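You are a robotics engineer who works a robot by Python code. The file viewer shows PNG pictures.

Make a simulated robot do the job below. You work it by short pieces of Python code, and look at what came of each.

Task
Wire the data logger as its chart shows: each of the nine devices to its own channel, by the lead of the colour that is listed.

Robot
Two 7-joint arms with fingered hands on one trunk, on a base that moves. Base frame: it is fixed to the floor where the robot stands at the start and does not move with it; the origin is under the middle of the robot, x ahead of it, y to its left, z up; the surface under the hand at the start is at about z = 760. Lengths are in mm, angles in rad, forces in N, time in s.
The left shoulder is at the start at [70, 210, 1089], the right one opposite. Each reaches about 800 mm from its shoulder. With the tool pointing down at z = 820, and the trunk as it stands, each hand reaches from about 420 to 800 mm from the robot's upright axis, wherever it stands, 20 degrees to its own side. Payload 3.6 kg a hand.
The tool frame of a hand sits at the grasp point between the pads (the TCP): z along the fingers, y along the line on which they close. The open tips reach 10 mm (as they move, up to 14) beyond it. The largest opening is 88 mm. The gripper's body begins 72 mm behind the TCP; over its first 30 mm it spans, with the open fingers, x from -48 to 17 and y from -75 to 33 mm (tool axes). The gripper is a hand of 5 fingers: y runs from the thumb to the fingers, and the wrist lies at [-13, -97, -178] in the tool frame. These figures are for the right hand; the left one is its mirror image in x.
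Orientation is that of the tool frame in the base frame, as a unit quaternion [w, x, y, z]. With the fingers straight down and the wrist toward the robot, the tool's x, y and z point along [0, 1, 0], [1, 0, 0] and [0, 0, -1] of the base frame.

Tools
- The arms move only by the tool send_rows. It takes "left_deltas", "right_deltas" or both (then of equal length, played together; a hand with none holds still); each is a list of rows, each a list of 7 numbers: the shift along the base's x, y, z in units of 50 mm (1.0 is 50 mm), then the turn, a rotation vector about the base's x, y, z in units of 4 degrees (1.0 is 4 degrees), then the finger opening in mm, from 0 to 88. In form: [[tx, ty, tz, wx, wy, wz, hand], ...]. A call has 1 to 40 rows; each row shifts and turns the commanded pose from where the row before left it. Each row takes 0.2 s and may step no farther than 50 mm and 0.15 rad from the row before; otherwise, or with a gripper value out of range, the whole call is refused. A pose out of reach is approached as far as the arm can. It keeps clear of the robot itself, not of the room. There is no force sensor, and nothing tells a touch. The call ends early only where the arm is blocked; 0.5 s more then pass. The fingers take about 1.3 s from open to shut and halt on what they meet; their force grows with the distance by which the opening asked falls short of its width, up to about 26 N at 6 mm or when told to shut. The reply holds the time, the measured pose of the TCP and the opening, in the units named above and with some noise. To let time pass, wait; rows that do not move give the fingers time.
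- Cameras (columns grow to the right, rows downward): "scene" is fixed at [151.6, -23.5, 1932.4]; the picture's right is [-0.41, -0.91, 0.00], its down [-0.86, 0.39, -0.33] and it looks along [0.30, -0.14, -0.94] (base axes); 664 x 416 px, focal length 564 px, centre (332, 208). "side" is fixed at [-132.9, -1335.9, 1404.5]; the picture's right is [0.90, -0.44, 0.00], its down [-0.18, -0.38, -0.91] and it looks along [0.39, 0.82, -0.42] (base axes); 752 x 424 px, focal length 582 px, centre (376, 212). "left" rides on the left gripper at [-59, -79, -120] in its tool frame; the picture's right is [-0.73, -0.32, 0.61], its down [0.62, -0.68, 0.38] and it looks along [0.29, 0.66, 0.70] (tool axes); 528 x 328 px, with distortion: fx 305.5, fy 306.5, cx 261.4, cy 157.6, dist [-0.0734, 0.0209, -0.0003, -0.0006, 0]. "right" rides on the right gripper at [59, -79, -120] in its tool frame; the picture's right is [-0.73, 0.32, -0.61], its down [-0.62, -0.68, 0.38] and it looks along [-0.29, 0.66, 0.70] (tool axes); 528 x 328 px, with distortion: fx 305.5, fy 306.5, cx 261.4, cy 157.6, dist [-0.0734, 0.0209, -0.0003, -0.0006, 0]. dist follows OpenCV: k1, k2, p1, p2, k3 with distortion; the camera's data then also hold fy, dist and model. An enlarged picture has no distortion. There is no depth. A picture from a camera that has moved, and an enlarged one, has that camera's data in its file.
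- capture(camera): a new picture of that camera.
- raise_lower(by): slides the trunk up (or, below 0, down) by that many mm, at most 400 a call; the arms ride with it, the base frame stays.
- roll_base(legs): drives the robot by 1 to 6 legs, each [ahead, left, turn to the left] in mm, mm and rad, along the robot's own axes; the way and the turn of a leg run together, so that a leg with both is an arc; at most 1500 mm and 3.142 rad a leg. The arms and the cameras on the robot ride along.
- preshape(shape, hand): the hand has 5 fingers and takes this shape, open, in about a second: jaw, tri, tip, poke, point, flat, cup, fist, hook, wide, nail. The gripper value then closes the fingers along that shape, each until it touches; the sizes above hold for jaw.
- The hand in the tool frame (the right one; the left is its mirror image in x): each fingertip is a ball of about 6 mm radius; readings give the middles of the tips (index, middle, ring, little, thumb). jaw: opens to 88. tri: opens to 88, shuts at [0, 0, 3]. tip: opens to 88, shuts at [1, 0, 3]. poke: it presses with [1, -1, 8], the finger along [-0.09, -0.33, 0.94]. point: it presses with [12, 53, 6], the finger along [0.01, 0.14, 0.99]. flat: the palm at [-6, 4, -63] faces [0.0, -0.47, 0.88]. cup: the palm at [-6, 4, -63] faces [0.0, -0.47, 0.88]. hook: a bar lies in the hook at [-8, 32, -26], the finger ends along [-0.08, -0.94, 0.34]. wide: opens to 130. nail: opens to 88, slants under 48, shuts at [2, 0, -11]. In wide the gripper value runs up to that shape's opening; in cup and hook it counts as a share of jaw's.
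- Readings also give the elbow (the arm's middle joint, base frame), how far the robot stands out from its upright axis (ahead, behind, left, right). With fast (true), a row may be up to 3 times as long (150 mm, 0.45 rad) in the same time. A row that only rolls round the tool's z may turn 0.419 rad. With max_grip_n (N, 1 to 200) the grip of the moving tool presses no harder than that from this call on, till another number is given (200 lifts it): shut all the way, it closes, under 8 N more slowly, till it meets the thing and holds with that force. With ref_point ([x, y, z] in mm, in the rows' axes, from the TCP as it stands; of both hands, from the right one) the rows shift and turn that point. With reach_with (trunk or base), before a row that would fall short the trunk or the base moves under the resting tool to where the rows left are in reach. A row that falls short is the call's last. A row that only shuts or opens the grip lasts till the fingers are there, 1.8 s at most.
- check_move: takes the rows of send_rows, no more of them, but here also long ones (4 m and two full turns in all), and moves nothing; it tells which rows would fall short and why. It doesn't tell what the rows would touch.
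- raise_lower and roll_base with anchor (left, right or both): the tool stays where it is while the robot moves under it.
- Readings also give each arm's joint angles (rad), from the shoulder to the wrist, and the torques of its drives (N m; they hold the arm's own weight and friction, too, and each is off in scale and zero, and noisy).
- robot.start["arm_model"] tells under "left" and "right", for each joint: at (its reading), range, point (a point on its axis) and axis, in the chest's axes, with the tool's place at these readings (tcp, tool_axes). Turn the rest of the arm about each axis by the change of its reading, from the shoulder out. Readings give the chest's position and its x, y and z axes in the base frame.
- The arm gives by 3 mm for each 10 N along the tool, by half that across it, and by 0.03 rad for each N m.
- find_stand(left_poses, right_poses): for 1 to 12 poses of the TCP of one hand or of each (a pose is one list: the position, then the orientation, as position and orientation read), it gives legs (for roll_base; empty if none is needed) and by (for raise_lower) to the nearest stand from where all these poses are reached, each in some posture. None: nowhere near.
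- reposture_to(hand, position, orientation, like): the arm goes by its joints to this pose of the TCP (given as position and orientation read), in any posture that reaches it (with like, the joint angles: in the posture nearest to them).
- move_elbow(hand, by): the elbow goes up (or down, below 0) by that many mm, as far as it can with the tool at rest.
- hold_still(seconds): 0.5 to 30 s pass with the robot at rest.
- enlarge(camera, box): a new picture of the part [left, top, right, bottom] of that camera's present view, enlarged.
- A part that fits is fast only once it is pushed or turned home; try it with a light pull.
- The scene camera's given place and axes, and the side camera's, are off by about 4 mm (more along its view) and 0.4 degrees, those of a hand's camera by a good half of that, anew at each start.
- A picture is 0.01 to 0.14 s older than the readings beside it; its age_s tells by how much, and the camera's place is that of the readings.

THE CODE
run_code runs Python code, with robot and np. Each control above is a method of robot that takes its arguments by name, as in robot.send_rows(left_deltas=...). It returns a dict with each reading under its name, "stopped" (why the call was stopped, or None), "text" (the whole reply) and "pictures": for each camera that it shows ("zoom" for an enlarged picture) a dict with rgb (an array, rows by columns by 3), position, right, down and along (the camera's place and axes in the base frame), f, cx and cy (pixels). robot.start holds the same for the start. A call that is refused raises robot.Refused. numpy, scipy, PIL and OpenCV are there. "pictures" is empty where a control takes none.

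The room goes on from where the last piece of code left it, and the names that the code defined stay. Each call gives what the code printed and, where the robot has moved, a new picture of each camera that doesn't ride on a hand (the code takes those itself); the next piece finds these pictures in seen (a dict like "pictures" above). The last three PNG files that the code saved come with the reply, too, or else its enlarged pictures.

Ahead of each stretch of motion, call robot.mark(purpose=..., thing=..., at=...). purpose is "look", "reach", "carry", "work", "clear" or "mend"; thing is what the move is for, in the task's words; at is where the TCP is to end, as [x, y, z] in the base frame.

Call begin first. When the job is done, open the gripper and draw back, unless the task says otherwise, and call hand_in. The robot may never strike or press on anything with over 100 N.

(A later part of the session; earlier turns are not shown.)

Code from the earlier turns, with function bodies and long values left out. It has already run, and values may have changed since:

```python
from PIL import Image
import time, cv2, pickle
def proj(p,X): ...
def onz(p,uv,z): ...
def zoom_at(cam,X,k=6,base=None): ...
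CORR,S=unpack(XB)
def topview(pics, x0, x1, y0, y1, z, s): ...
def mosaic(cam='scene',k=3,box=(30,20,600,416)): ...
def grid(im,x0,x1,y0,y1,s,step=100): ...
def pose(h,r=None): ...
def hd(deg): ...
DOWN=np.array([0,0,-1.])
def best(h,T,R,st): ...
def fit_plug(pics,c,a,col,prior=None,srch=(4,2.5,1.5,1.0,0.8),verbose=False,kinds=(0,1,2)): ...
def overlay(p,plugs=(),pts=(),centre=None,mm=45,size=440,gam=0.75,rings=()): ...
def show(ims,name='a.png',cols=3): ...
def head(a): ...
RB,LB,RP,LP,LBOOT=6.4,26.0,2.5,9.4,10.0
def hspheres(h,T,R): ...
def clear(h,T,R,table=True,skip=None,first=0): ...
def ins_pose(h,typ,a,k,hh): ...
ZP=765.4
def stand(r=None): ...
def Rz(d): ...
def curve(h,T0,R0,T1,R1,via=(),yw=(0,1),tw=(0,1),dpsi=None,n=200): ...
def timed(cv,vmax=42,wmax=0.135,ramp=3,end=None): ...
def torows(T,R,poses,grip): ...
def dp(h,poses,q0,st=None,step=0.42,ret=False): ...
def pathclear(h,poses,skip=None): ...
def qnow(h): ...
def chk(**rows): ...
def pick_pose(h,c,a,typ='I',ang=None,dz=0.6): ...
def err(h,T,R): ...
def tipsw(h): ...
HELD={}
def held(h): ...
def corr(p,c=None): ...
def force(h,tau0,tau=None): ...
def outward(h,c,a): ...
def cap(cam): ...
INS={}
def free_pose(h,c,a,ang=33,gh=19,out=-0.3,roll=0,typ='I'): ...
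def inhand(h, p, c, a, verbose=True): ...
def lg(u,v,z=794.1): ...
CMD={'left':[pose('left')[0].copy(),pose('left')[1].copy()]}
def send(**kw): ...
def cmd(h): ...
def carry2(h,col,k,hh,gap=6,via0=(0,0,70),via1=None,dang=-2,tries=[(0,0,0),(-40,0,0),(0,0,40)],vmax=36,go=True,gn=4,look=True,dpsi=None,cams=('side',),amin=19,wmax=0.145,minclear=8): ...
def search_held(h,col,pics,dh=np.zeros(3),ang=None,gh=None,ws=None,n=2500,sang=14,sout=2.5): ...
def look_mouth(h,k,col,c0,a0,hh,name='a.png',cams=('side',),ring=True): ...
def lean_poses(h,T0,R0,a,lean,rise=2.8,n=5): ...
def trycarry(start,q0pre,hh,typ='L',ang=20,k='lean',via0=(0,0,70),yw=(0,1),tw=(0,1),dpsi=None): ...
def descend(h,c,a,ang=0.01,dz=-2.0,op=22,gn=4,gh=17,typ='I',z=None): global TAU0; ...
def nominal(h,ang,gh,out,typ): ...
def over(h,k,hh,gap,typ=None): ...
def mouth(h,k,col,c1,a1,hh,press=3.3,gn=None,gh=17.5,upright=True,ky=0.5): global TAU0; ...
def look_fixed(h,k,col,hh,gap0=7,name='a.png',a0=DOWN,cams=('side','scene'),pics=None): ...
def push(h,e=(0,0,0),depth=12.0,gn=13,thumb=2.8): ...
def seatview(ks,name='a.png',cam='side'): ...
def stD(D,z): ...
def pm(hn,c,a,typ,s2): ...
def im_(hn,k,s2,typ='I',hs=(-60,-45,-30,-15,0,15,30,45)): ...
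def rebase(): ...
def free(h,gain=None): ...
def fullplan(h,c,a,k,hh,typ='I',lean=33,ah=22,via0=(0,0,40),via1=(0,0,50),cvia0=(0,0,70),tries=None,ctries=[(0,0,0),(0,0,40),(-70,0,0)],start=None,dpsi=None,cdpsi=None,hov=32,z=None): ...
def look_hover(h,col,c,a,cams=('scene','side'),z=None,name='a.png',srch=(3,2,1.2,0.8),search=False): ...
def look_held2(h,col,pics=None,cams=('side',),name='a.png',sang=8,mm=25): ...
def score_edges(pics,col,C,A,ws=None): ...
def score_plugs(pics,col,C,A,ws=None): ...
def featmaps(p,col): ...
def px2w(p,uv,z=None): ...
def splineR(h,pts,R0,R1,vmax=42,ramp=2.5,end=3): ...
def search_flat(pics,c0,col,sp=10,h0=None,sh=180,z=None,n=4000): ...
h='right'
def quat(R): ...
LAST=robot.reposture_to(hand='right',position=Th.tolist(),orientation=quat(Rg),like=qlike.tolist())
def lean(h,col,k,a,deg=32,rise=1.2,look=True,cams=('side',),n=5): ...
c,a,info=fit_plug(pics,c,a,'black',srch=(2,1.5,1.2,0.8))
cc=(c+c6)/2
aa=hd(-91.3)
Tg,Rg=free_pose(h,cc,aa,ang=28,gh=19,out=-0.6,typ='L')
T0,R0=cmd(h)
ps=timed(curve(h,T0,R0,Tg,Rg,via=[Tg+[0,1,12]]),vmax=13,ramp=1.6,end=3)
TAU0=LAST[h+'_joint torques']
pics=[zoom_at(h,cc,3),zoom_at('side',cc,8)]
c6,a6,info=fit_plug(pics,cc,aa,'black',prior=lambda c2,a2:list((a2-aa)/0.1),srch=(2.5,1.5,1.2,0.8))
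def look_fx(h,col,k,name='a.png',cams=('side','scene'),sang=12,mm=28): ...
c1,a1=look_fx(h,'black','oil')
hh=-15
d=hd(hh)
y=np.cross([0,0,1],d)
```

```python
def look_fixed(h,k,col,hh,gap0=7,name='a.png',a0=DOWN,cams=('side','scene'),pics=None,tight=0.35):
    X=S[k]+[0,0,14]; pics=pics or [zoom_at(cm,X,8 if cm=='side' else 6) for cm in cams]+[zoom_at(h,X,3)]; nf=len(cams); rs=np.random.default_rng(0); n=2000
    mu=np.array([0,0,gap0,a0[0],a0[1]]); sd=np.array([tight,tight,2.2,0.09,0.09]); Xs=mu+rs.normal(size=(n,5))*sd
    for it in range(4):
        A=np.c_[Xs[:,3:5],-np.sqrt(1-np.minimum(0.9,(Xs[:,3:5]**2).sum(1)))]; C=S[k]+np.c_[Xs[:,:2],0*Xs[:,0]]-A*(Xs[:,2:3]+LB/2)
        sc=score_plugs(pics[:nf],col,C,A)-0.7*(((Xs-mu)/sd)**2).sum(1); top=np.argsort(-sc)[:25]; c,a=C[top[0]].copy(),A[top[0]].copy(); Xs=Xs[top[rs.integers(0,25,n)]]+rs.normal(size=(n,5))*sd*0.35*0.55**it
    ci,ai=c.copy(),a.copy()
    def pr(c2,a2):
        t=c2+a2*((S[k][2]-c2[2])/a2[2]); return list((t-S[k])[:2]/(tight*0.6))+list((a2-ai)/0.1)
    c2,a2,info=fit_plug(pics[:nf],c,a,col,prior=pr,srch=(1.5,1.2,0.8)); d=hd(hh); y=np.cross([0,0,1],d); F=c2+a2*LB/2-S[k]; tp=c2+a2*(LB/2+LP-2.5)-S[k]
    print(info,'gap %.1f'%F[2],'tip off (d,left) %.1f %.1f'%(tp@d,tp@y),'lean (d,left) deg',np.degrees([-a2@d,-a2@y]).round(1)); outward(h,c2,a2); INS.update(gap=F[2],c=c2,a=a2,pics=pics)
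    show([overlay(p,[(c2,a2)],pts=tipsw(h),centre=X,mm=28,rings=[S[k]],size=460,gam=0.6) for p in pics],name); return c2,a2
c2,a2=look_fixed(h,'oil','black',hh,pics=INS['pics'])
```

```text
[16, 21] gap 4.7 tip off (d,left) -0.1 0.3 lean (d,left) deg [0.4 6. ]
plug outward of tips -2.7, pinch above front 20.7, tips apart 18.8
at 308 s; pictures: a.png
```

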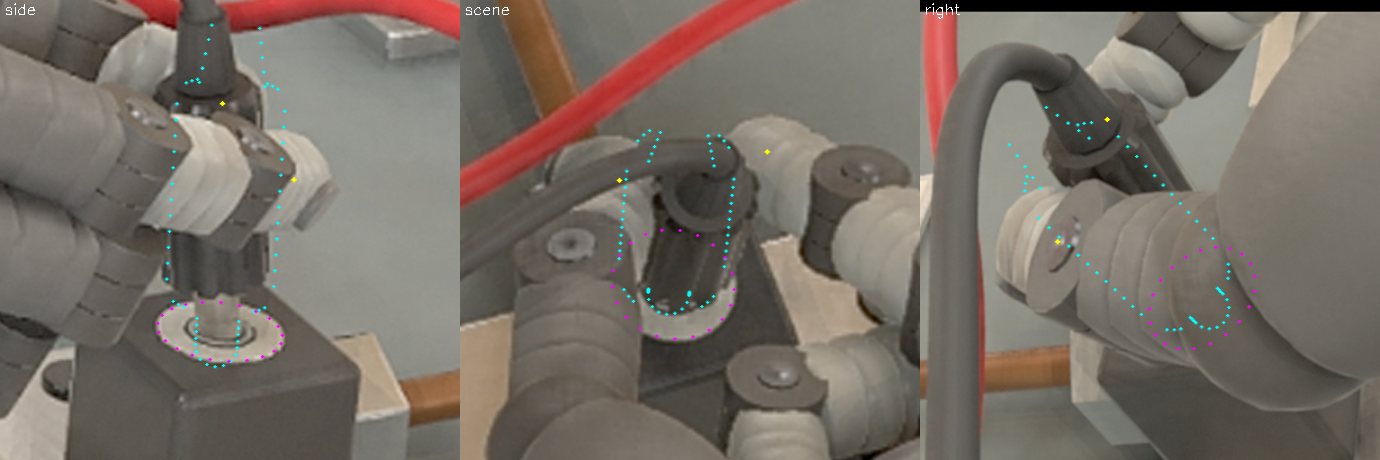

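```python
def ray_ov(p,px,centre,mm,size):
    q=corr(p); s=q['f']/((centre-q['position'])@q['along']); uv=proj(q,centre); k=size/(2*mm*s); u=(np.array(px,float)-size/2)/k+uv
    P=onz(q,u,centre[2]+0.123); v=P-q['position']; return q['position'],v/np.linalg.norm(v)
def tri_rays(rays):
    A=sum(np.eye(3)-np.outer(v,v) for o,v in rays); b=sum((np.eye(3)-np.outer(v,v))@o for o,v in rays); X=np.linalg.solve(A,b); return X,[round(float(np.linalg.norm(np.cross(X-o,v))),2) for o,v in rays]
Xc=S['oil']+[0,0,14]; pics=INS['pics']
Pr,res=tri_rays([ray_ov(pics[0],(206,88),Xc,28,460),ray_ov(pics[1],(247,189),Xc,28,460)]); e=Pr-S['oil']; print(e,res,'d,left',e@d,e@y,'lean',np.degrees(np.array([e@d,e@y])/e[2]))
a2=-e/np.linalg.norm(e); c2=Pr+a2*LB/2; outward(h,c2,a2)
show([overlay(p,[(c2,a2)],pts=tipsw(h),centre=Xc,mm=28,rings=[S['oil']],size=460,gam=0.6) for p in pics],'a.png')
```

```text
[-3.65  2.8  32.97] [0.05, 0.05] d,left -4.246027308501967 1.7594663536651856 lean [-7.38  3.06]
plug outward of tips -6.0, pinch above front 17.7, tips apart 18.8
at 308 s; pictures: a.png
```

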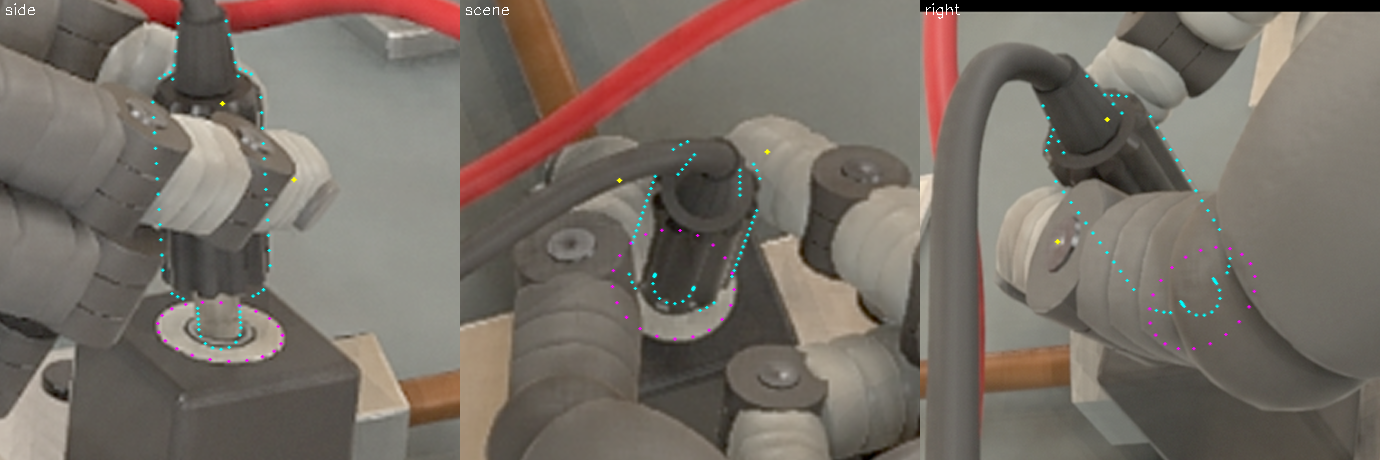

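```python
T0,R0=pose(h); th=y*1.0
ds=[d*1.8,d*3.2+[0,0,-1.0],d*3.6+th*0.2+[0,0,-5],d*3.9+th*0.6+[0,0,-9],d*4.1+th+[0,0,-12],d*4.1+th+[0,0,-13]]
send(right_deltas=torows(T0,R0,[(T0+x,R0) for x in ds],0),max_grip_n=10); print('F',force(h,TAU0),LAST[h+'_fingertips'][0],LAST[h+'_fingertips'][4],pose(h)[0]-CMD[h][0])
c2,a2=look_fixed(h,'oil','black',hh,gap0=2)
```

```text
F [-5.04  3.98 -1.2 ] [1.7, 1.9, 0.3] [2.0, -5.3, 1.1] [-0.67  1.45  0.  ]
[14, 5] gap 4.9 tip off (d,left) 0.2 -0.3 lean (d,left) deg [-9.4  4.8]
plug outward of tips -5.5, pinch above front 7.1, tips apart 7.3
at 310 s; pictures: scene, side, a.png
```

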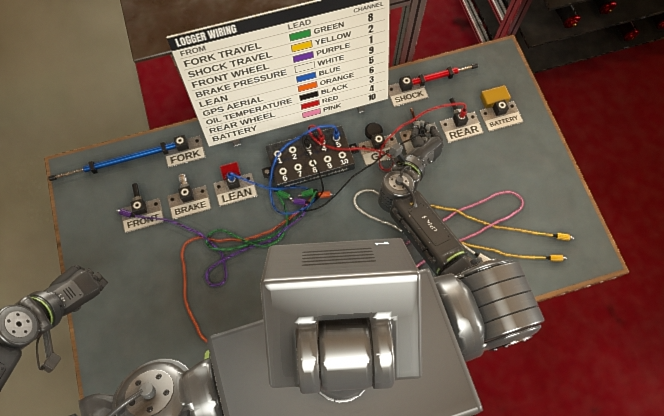

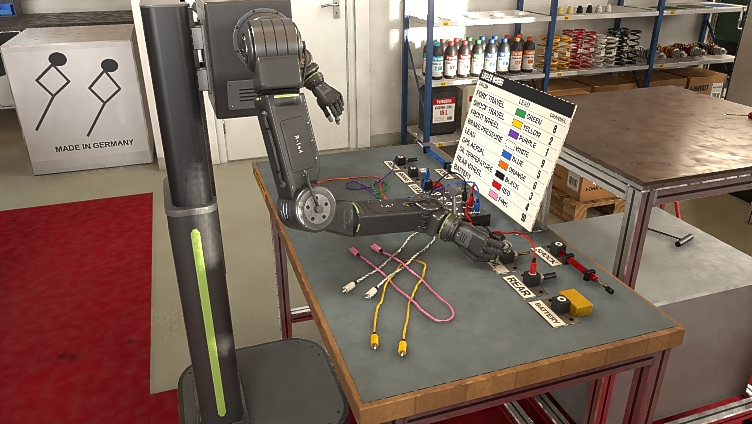

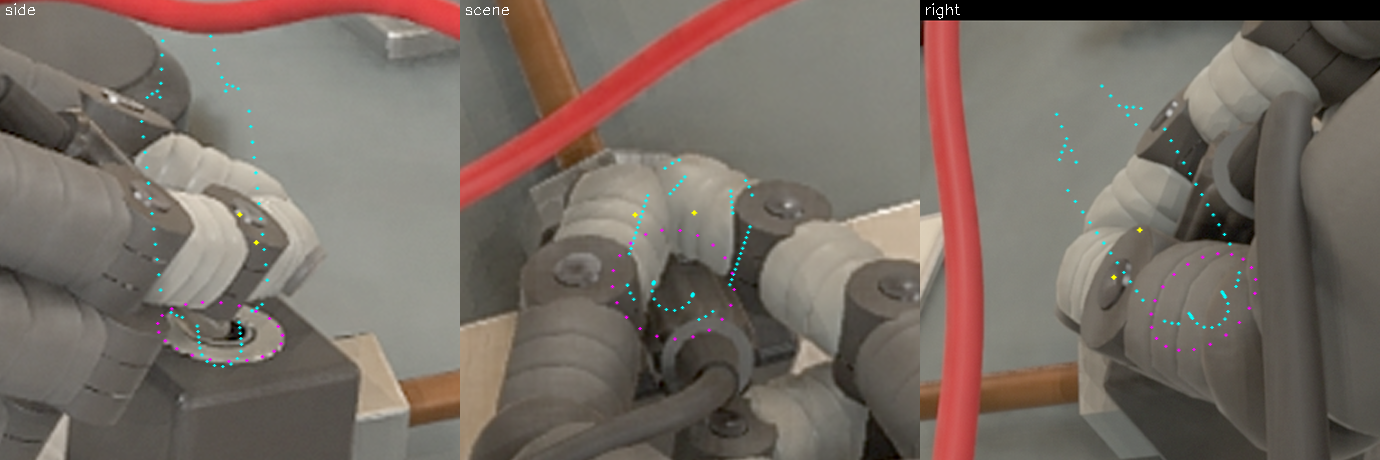

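```python
Xc=S['oil']+[-8,2,16]; pics=[zoom_at('side',Xc,10),zoom_at('scene',Xc,8),zoom_at(h,Xc,2.5)]; pics[2]['dpos']=(CMD[h][0]-pose(h)[0])*0.8
T,R=cmd(h); P,r=hspheres(h,T,R); print((P[[0,1,2,7,8,9,14,15,16,20]]-S['oil']).round(1))
show([overlay(p,[],pts=list(P[[15,16]]),centre=Xc,mm=32,rings=[S['oil']],size=500,gam=0.5) for p in pics],'a.png')
```

```text
[[  2.6 -14.3  11.1]
 [ -3.6 -17.3  14.1]
 [-10.9 -20.5  17.5]
 [  8.9  10.4  10.2]
 [  2.9  17.2  13. ]
 [ -3.9  24.2  16.1]
 [-34.8 -22.4  14.3]
 [-22.9  -7.   11.5]
 [-28.1  10.   15. ]
 [-29.4  -1.1  -0.6]]
at 310 s; pictures: a.png
```

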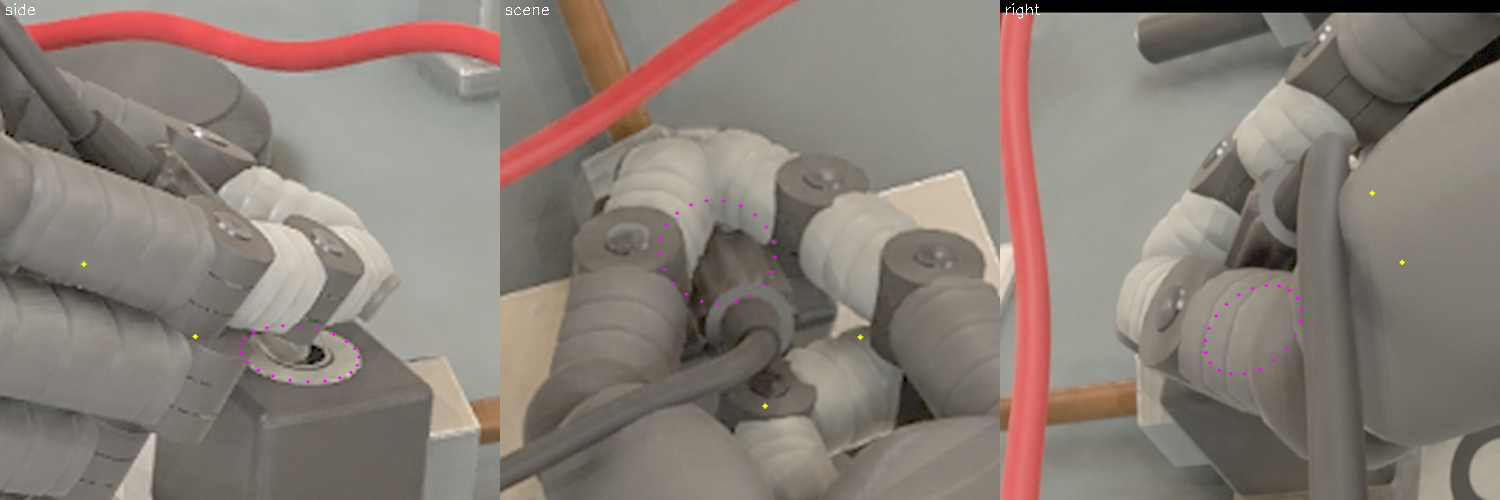

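```python
T0,R0=cmd(h); T1=np.array([522,-392,808.]); R1=Rz(18)@R0
ps=splineR(h,[T0,T0+[-12,2,4],[570,-452,808],[532,-442,808],T1],R0,R1,vmax=24,ramp=2,end=2.5)
rows=torows(T0,R0,ps,0); s=chk(right_deltas=rows); print(len(rows),s,pathclear(h,ps))
robot.mark(purpose='mend',thing='second black plug (lay it on the table for a fresh pinch)',at=T1.tolist())
if s.endswith('every row is in reach'):
    send(right_deltas=rows,max_grip_n=4); err(h,T1,R1); free(h)
    m=np.mean(tipsw(h),0)-[0,0,15]; pics=[zoom_at('side',m,6),zoom_at('scene',m,5),zoom_at(h,m,1.5)]
    show([overlay(p,[],centre=m,mm=60,size=500,gam=0.6) for p in pics],'a.png')
```

```text
8 every row is in reach (6.4, 'dev', 7, 0)
right t=311.9 pos err [-0.8  0.9  0.4] rot err deg [0.13 0.13 0.01] open 2.1 q [-0.46  0.21 -0.09  1.85 -1.2  -0.64  2.87] m=0.14 chest z 1227.0
reading - commanded [-0.8  0.9  0.4] [0.13 0.13 0.01]
at 312 s; pictures: scene, side, a.png
```

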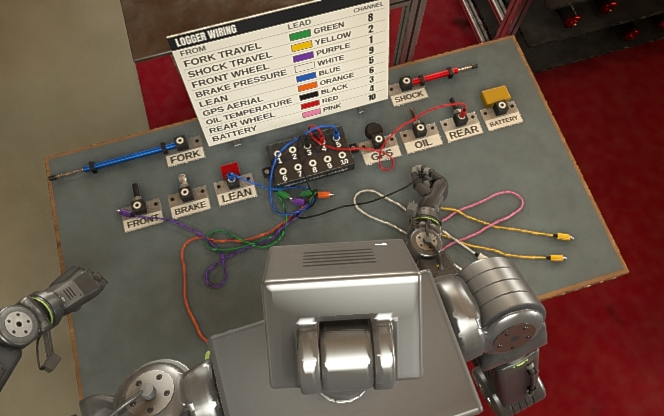

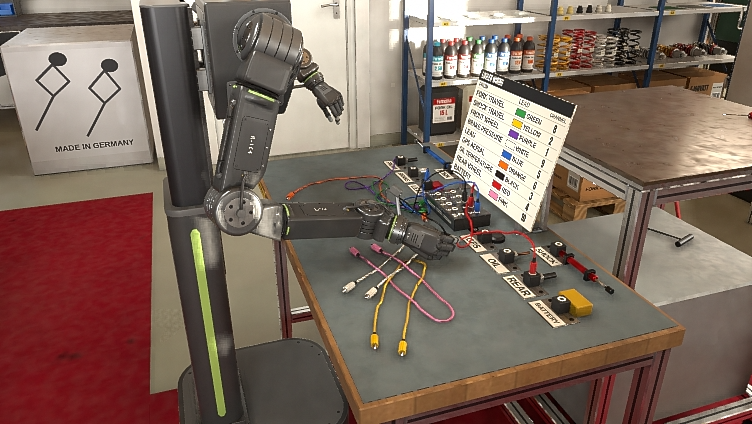

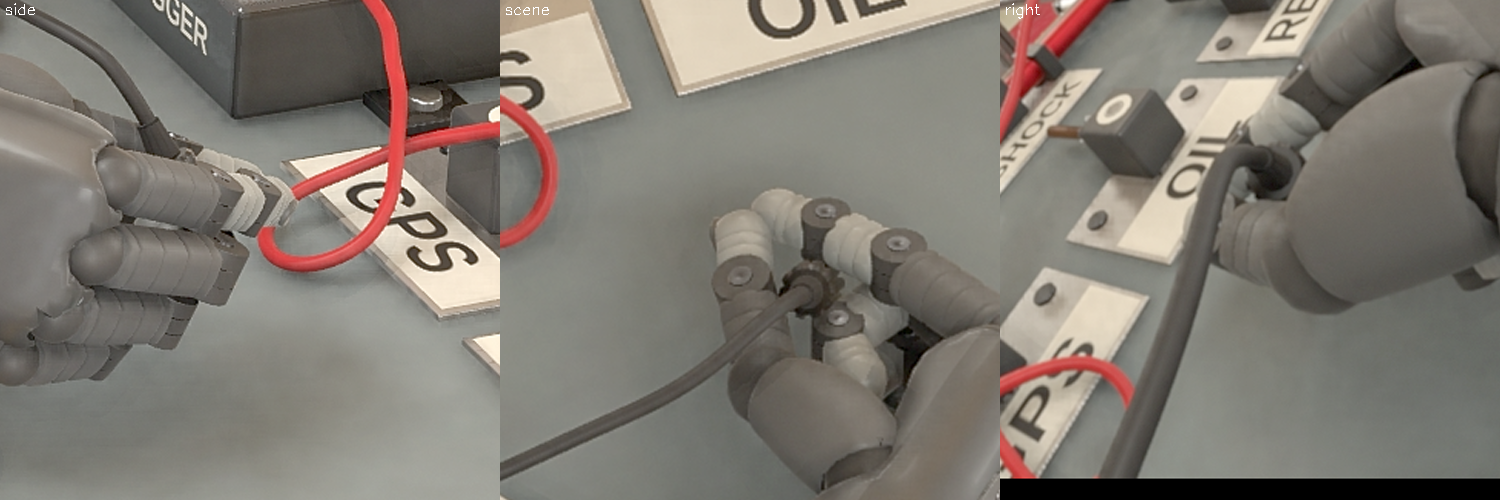

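```python
sc=cap('scene'); sd=cap('side'); hr=cap('right')
Image.fromarray(cv2.resize(sc['rgb'],None,fx=2,fy=2,interpolation=cv2.INTER_CUBIC)).save('a.png')
T,R=pose('right'); print(T,R, LAST['right_fingertips'], LAST['right_joints'] if 'right_joints' in LAST else LAST.keys())
z1=zoom_at('side',T,6); z2=zoom_at('scene',T,6)
Image.fromarray(np.hstack([cv2.resize(z1['rgb'],(752,424)),cv2.resize(z2['rgb'],(676,424))])).save('b.png')
Image.fromarray(cv2.resize(hr['rgb'],None,fx=2,fy=2,interpolation=cv2.INTER_CUBIC)).save('c.png')
```

```text
[ 521.2 -391.1  808.4] [[ 0.35  0.05  0.93]
 [ 0.02 -1.    0.05]
 [ 0.94 -0.   -0.35]] [[1.2, 3.2, 2.0], [-7.3, -3.0, -46.3], [-21.5, -4.9, -52.3], [-29.6, -5.6, -55.2], [-0.6, -7.1, 2.2]] dict_keys(['stopped', 'text', 'time', 'left_position', 'left_orientation', 'left_gripper_width', 'left_shape', 'left_fingertips', 'left_joint angles', 'left_joint torques', 'left_elbow', 'right_position', 'right_orientation', 'right_gripper_width', 'right_shape', 'right_fingertips', 'right_joint angles', 'right_joint torques', 'right_elbow', "right joints allow a turn about the tool's z of", 'trunk travel left (down, up)', 'robot x, y, heading', 'stands out', 'chest position', 'chest axes', 'pictures'])
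at 312 s; pictures: a.png, b.png, c.png
```

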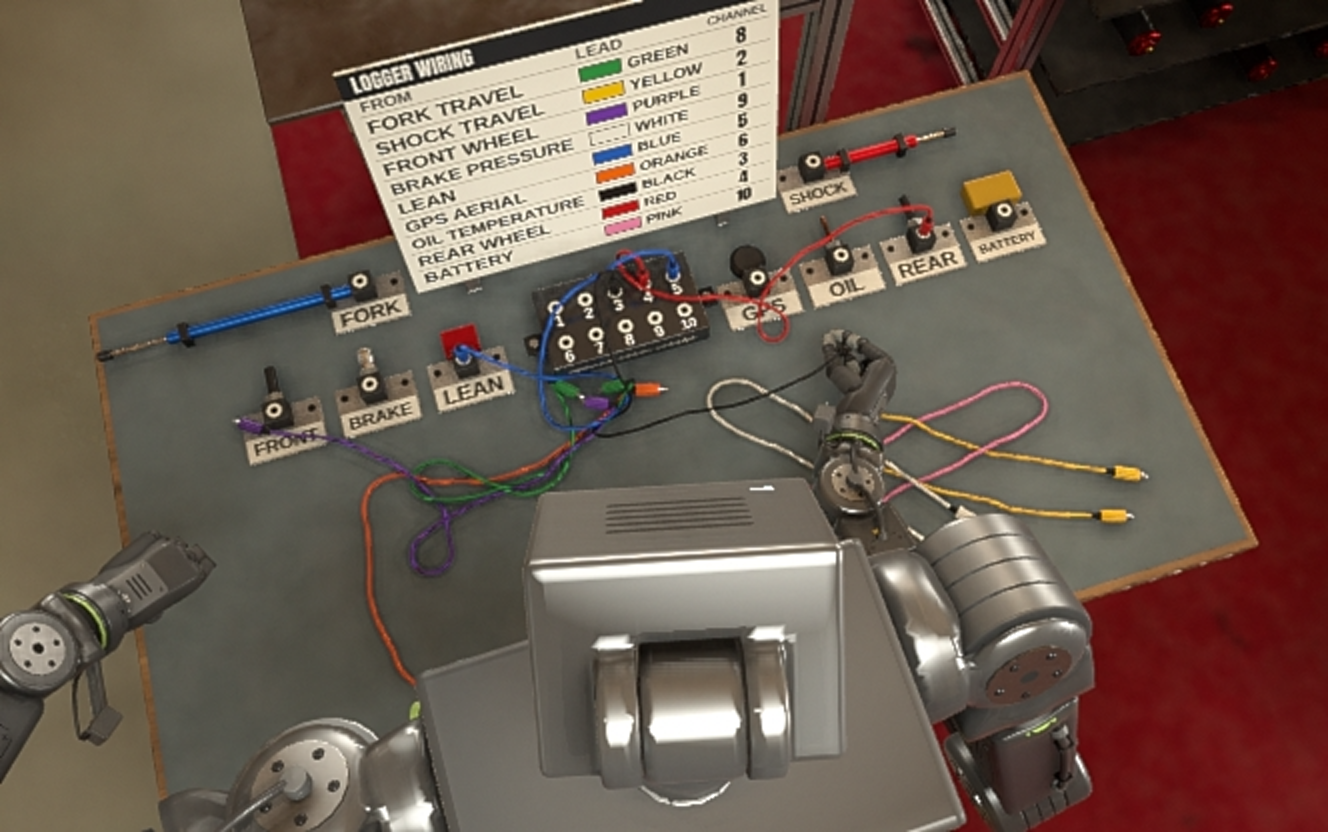

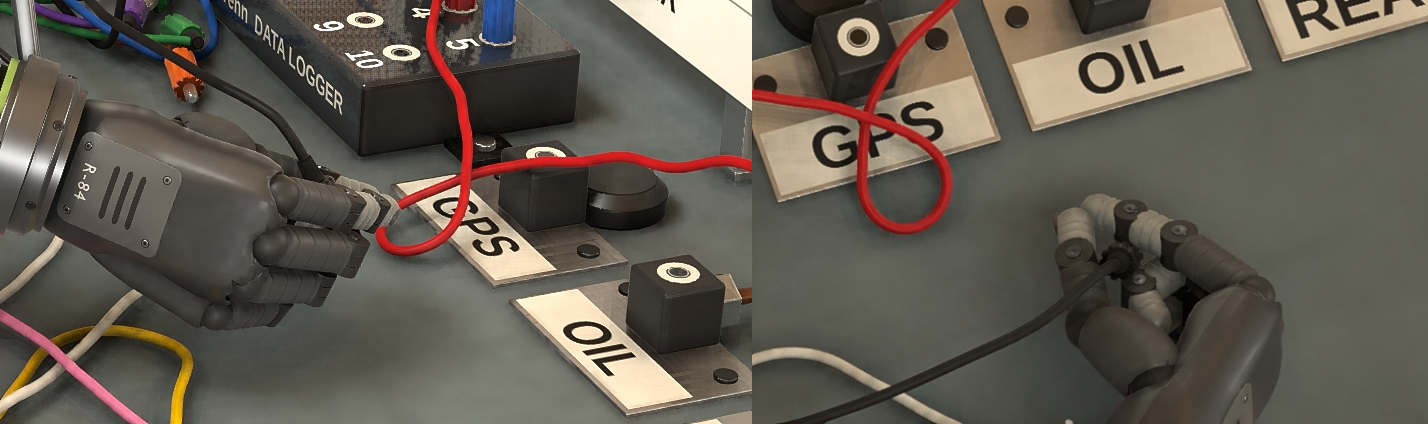

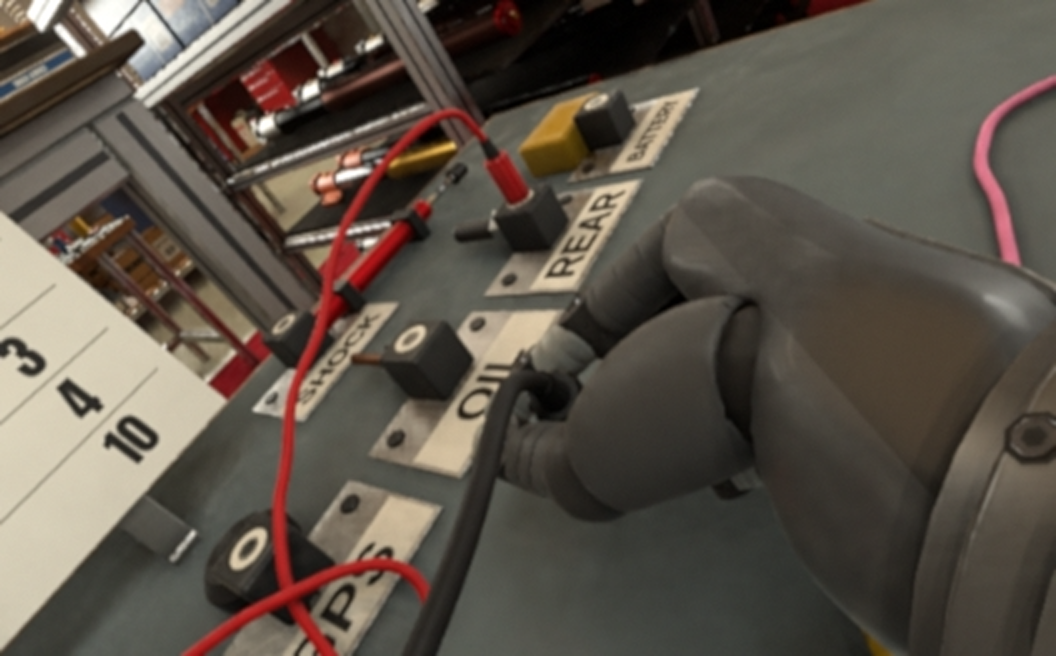

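```python
h='right'; st=stand(); print(st, qnow(h).round(2), clear(h,*pose(h)))
for c in ([520,-420,ZP],[520,-460,ZP],[490,-440,ZP]):
    print(c,[(psi,round(pm(h,np.array(c),hd(psi),'L',st),2)) for psi in (-70,-90,-105,-120,-135,-150,-165)])
for a_ in (15,22,30,40):
    print(a_,[(hh,round(best(h,*ins_pose(h,'L',a_,'oil',hh),st),2),clear(h,*ins_pose(h,'L',a_,'oil',hh))[0]) for hh in (-15,0,10,20,30,45)])
# red cable near OIL
X=S['oil']+[0,0,35]
pp=[zoom_at('scene',X,6),zoom_at('side',X,6),zoom_at(h,X,2)]
show([overlay(p,[],pts=[S['oil']+[0,0,z] for z in (0,20,40,60)],centre=X,mm=60,size=460) for p in pp])
```

```text
(np.float64(133.8), np.float64(-40.0), np.float64(-0.115251426567456), np.float64(1227.0)) [-0.46  0.22 -0.09  1.85 -1.2  -0.64  2.87] (16.4, 'table', 24)
[520, -420, np.float64(766.4875261602716)] [(-70, np.float64(0.58)), (-90, np.float64(0.46)), (-105, np.float64(0.34)), (-120, np.float64(0.24)), (-135, np.float64(0.15)), (-150, np.float64(0.06)), (-165, np.float64(0.02))]
[520, -460, np.float64(766.4875261602716)] [(-70, np.float64(0.64)), (-90, np.float64(0.49)), (-105, np.float64(0.38)), (-120, np.float64(0.29)), (-135, np.float64(0.19)), (-150, np.float64(0.11)), (-165, np.float64(0.07))]
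[490, -440, np.float64(766.4875261602716)] [(-70, np.float64(0.53)), (-90, np.float64(0.49)), (-105, np.float64(0.36)), (-120, np.float64(0.27)), (-135, np.float64(0.16)), (-150, np.float64(0.07)), (-165, np.float64(0.03))]
15 [(-15, np.float64(0.53), 7.6), (0, np.float64(0.73), 7.6), (10, np.float64(0.87), 7.6), (20, np.float64(0.99), 7.6), (30, np.float64(1.07), 7.6), (45, np.float64(1.05), 7.6)]
22 [(-15, np.float64(0.51), 9.2), (0, np.float64(0.69), 9.2), (10, np.float64(0.62), 9.2), (20, np.float64(0.73), 9.2), (30, np.float64(0.92), 9.2), (45, np.float64(1.17), 9.2)]
30 [(-15, np.float64(0.47), 9.3), (0, np.float64(0.63), 9.3), (10, np.float64(0.71), 9.3), (20, np.float64(0.85), 9.3), (30, np.float64(0.94), 9.3), (45, np.float64(1.08), 9.3)]
40 [(-15, np.float64(0.4), 9.4), (0, np.float64(0.54), 9.4), (10, np.float64(0.67), 9.4), (20, np.float64(0.79), 9.4), (30, np.float64(0.86), 9.4), (45, np.float64(0.98), 9.4)]
at 312 s; pictures: a.png
```

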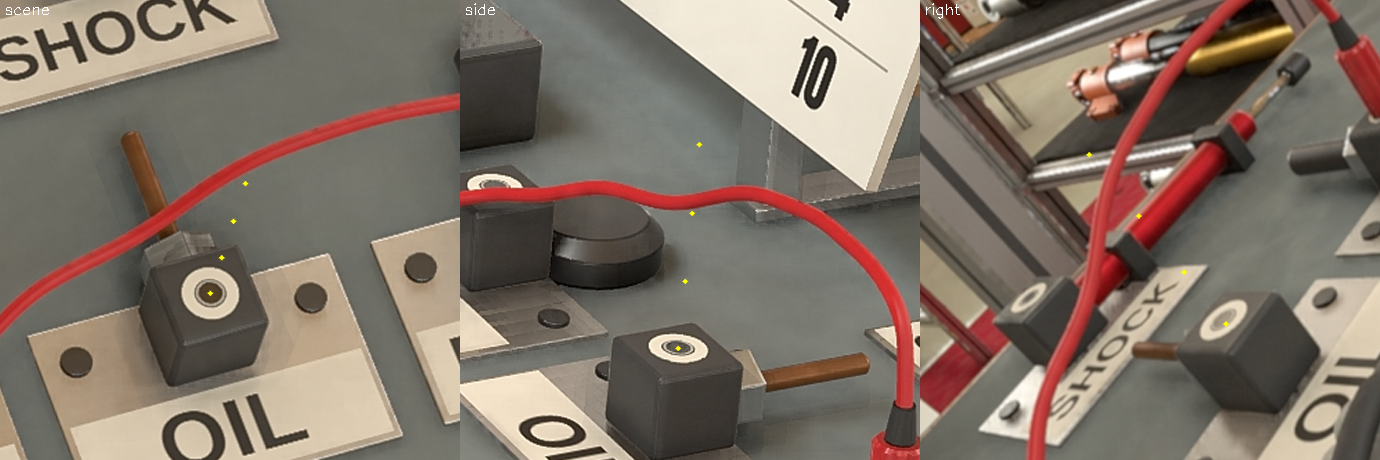

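```python
h='right'; c=np.array([518,-428,ZP]); a=hd(-100)
Tg,Rg=pick_pose(h,c,a,'L',0.01,dz=1.0); T0,R0=cmd(h)
ps=timed(curve(h,T0,R0,Tg,Rg,via=[T0*0.5+Tg*0.5+[0,0,8],Tg+[0,0,14]],yw=(0.05,1),tw=(0,0.9)),vmax=25,wmax=0.135,ramp=2.5)
print(len(ps),[clear(h,*p)[0] for p in ps]); print(dp(h,ps,qnow(h)))
rows=torows(T0,R0,ps,0); s=chk(right_deltas=rows); print(s)
```

```text
16 [14.7, 15.7, 18.2, 21.0, 23.6, 25.6, 23.8, 21.9, 20.1, 18.2, 16.2, 14.1, 11.7, 8.5, 5.1, 1.3]
(0.53, 1.74)
every row is in reach
at 312 s; pictures: scene, side
```

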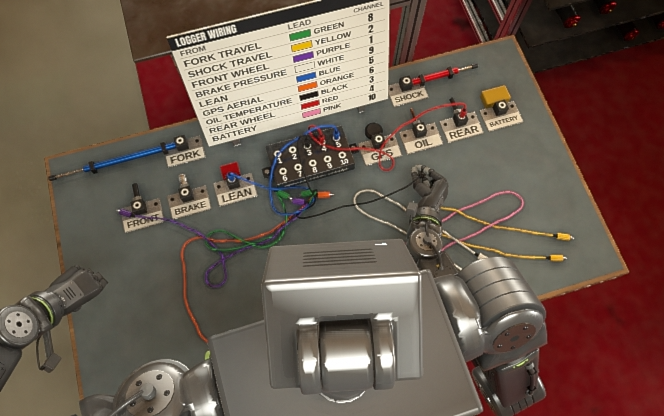

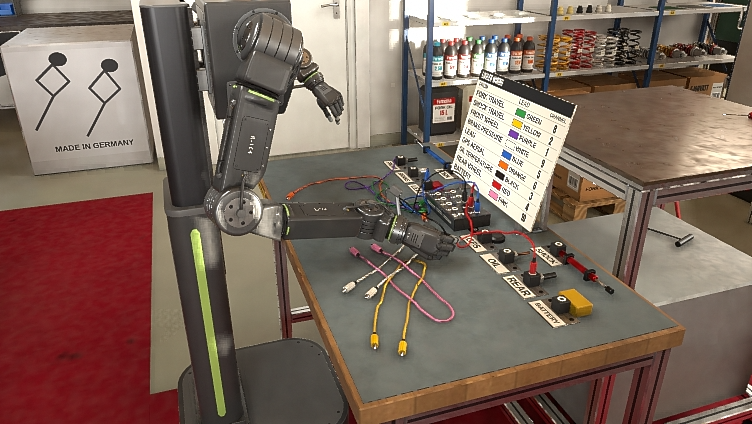

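```python
robot.mark(purpose='mend',thing='black plug: lay it on the table to grip it anew',at=Tg.round(0).tolist())
send(right_deltas=rows); err(h,Tg,Rg)
X=np.mean(tipsw(h),0)+[0,0,8]
pp=[zoom_at(h,X,2.2),zoom_at('side',X,8),zoom_at('scene',X,6)]
show([overlay(p,[],pts=tipsw(h),centre=X,mm=45,size=460,gam=0.6) for p in pp]); print(LAST['right_fingertips'],qnow(h).round(2))
```

```text
right t=315.6 pos err [-0.54 -0.81  0.81] rot err deg [ 0.01 -0.   -0.23] open 0.1 q [ 0.1   1.14 -0.76  1.87  0.29 -0.73  1.08] m=0.64 chest z 1227.4
[[1.1, 3.7, 3.1], [-8.1, -3.1, -42.8], [-21.0, -5.7, -49.1], [-29.7, -7.1, -54.1], [-0.9, -5.8, 2.8]] [ 0.1   1.14 -0.76  1.87  0.29 -0.73  1.08]
at 316 s; pictures: scene, side, a.png
```

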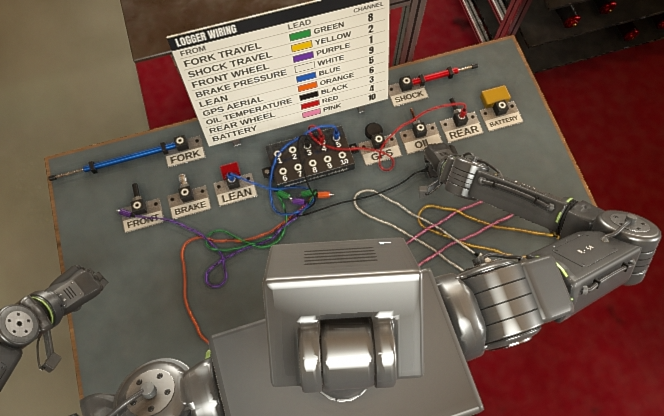

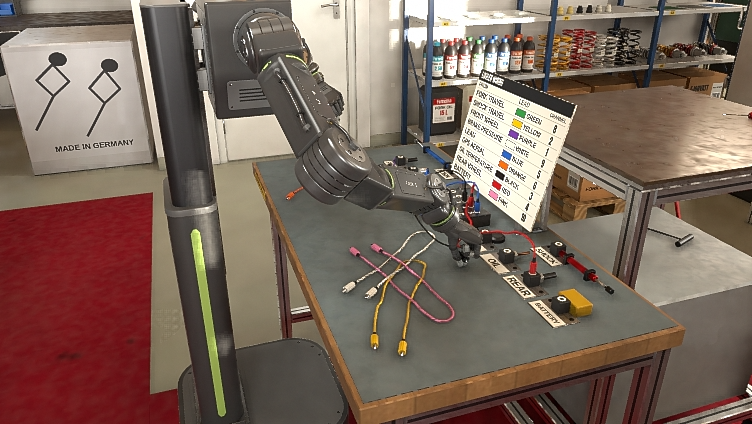

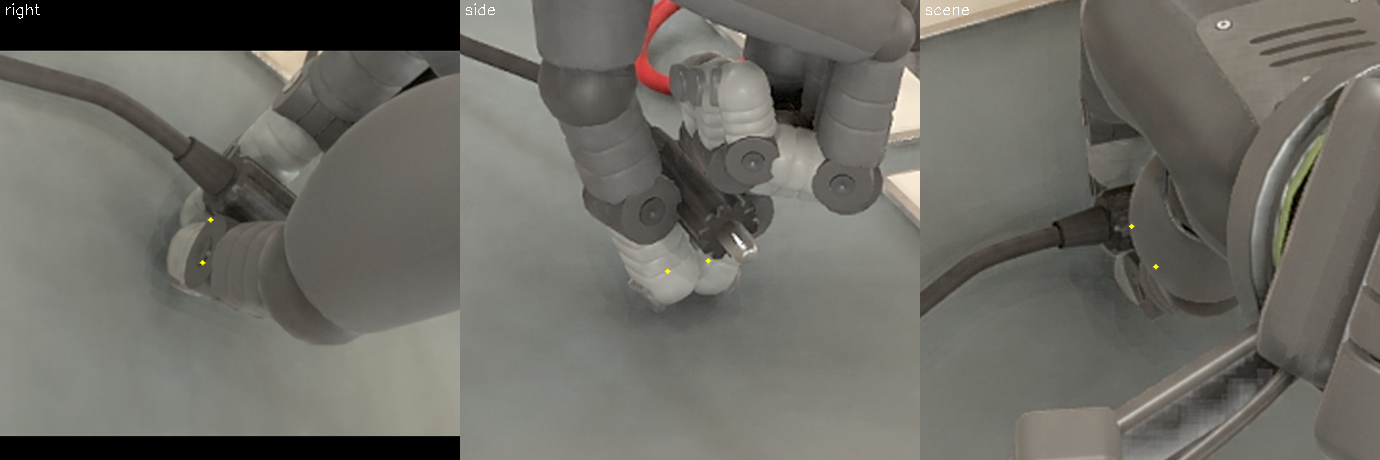

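```python
send(right_deltas=[[0,0,0,0,0,0,27]],max_grip_n=9); HELD.pop(h,None)
X=np.r_[np.mean(tipsw(h),0)[:2],ZP]
pp=[zoom_at(h,X,2.2),zoom_at('side',X,8),zoom_at('scene',X,6)]
show([overlay(p,[],pts=tipsw(h),centre=X,mm=45,size=460,gam=0.6) for p in pp]); print(LAST['right_fingertips'],X)
```

```text
[[-0.5, 20.0, 3.6], [-8.2, -2.9, -40.1], [-21.2, -5.8, -46.9], [-31.2, -6.2, -51.8], [0.1, -19.7, 1.5]] [ 517.61 -426.42  766.49]
at 317 s; pictures: scene, side, a.png
```

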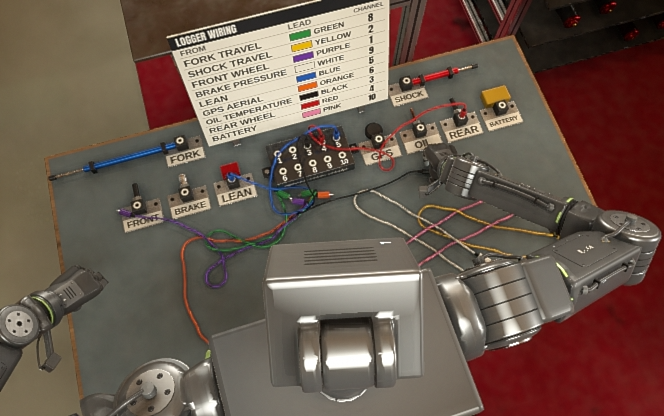

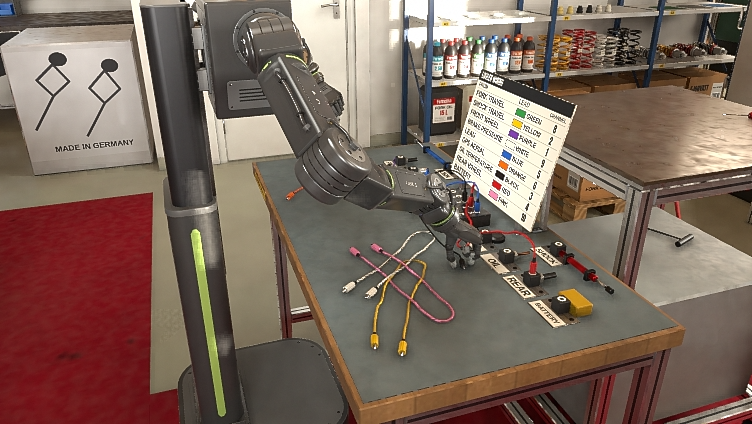

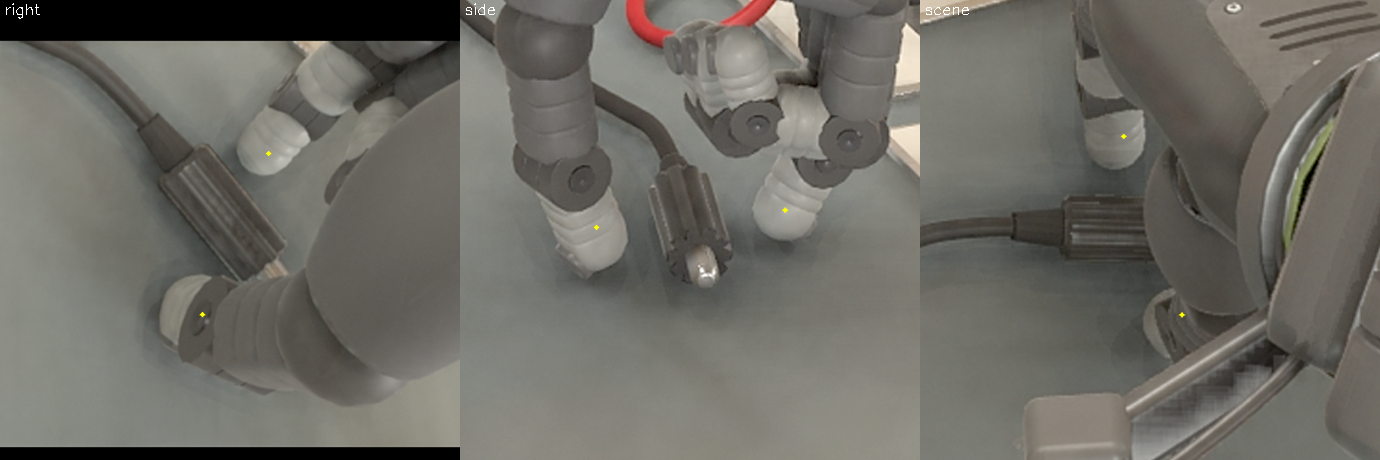

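```python
def on_plane(ray,z): o,v=ray; return o+v*(z-o[2])/v[2]
r1=on_plane(ray_ov(pp[0],(181,162),X,45,460),ZP); f1=on_plane(ray_ov(pp[0],(261,259),X,45,460),ZP)
f2=on_plane(ray_ov(pp[1],(240,258),X,45,460),ZP); r3=on_plane(ray_ov(pp[2],(146,227),X,45,460),ZP)
print(r1,f1,f2,r3, head(f1-r1),head(f2-r3),np.linalg.norm(f1-r1))
c=(r1+f1)/2; a=hd(head(f1-r1))
c,a,info=fit_plug(pp[:1],c,a,'black',prior=lambda c2,a2:[(c2[2]-ZP)/0.05,a2[2]/0.01],srch=(1.5,1.2,0.8)); print(c,head(a),info)
show([overlay(p,[(c,a)],pts=tipsw(h),centre=X,mm=35,size=460,gam=0.6) for p in pp]); print(np.mean(tipsw(h),0),cmd(h)[0]-pose(h)[0])
```

```text
[ 525.82 -412.17  766.49] [ 515.1  -434.85  766.49] [ 513.31 -436.35  766.49] [ 524.85 -411.68  766.49] -115.29507258193715 -115.05814677485682 25.086177392204622
[ 520.02 -422.38  766.48] -117.5405410905232 [30]
[ 517.61 -426.42  769.15] [ 0.64  0.71 -0.81]
at 317 s; pictures: a.png
```

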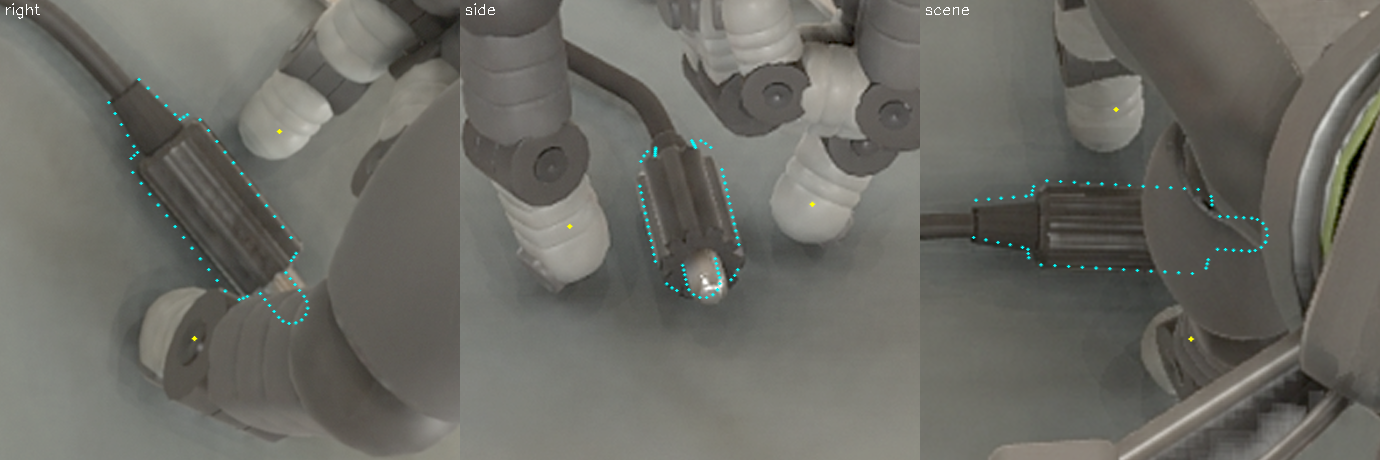

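```python
c=np.array([520.2,-423.4,ZP]); a=hd(-115.3)
p1=zoom_at('scene',[580,-170,780],6); p2=zoom_at('side',[580,-170,780],9)
Image.fromarray(cv2.resize(((p1['rgb']/255.)**0.75*255).astype(np.uint8),None,fx=2,fy=2,interpolation=cv2.INTER_CUBIC)).save('a.png')
Image.fromarray(cv2.resize(((p2['rgb']/255.)**0.75*255).astype(np.uint8),None,fx=1.8,fy=1.8,interpolation=cv2.INTER_CUBIC)).save('b.png')
pm_=mosaic('scene',3,(100,100,600,330)); im=topview(pm_,380,760,-700,260,ZP,1.5); Image.fromarray(grid(im,380,760,-700,260,1.5)).save('c.png')
```

```text
at 317 s; pictures: a.png, b.png, c.png
```

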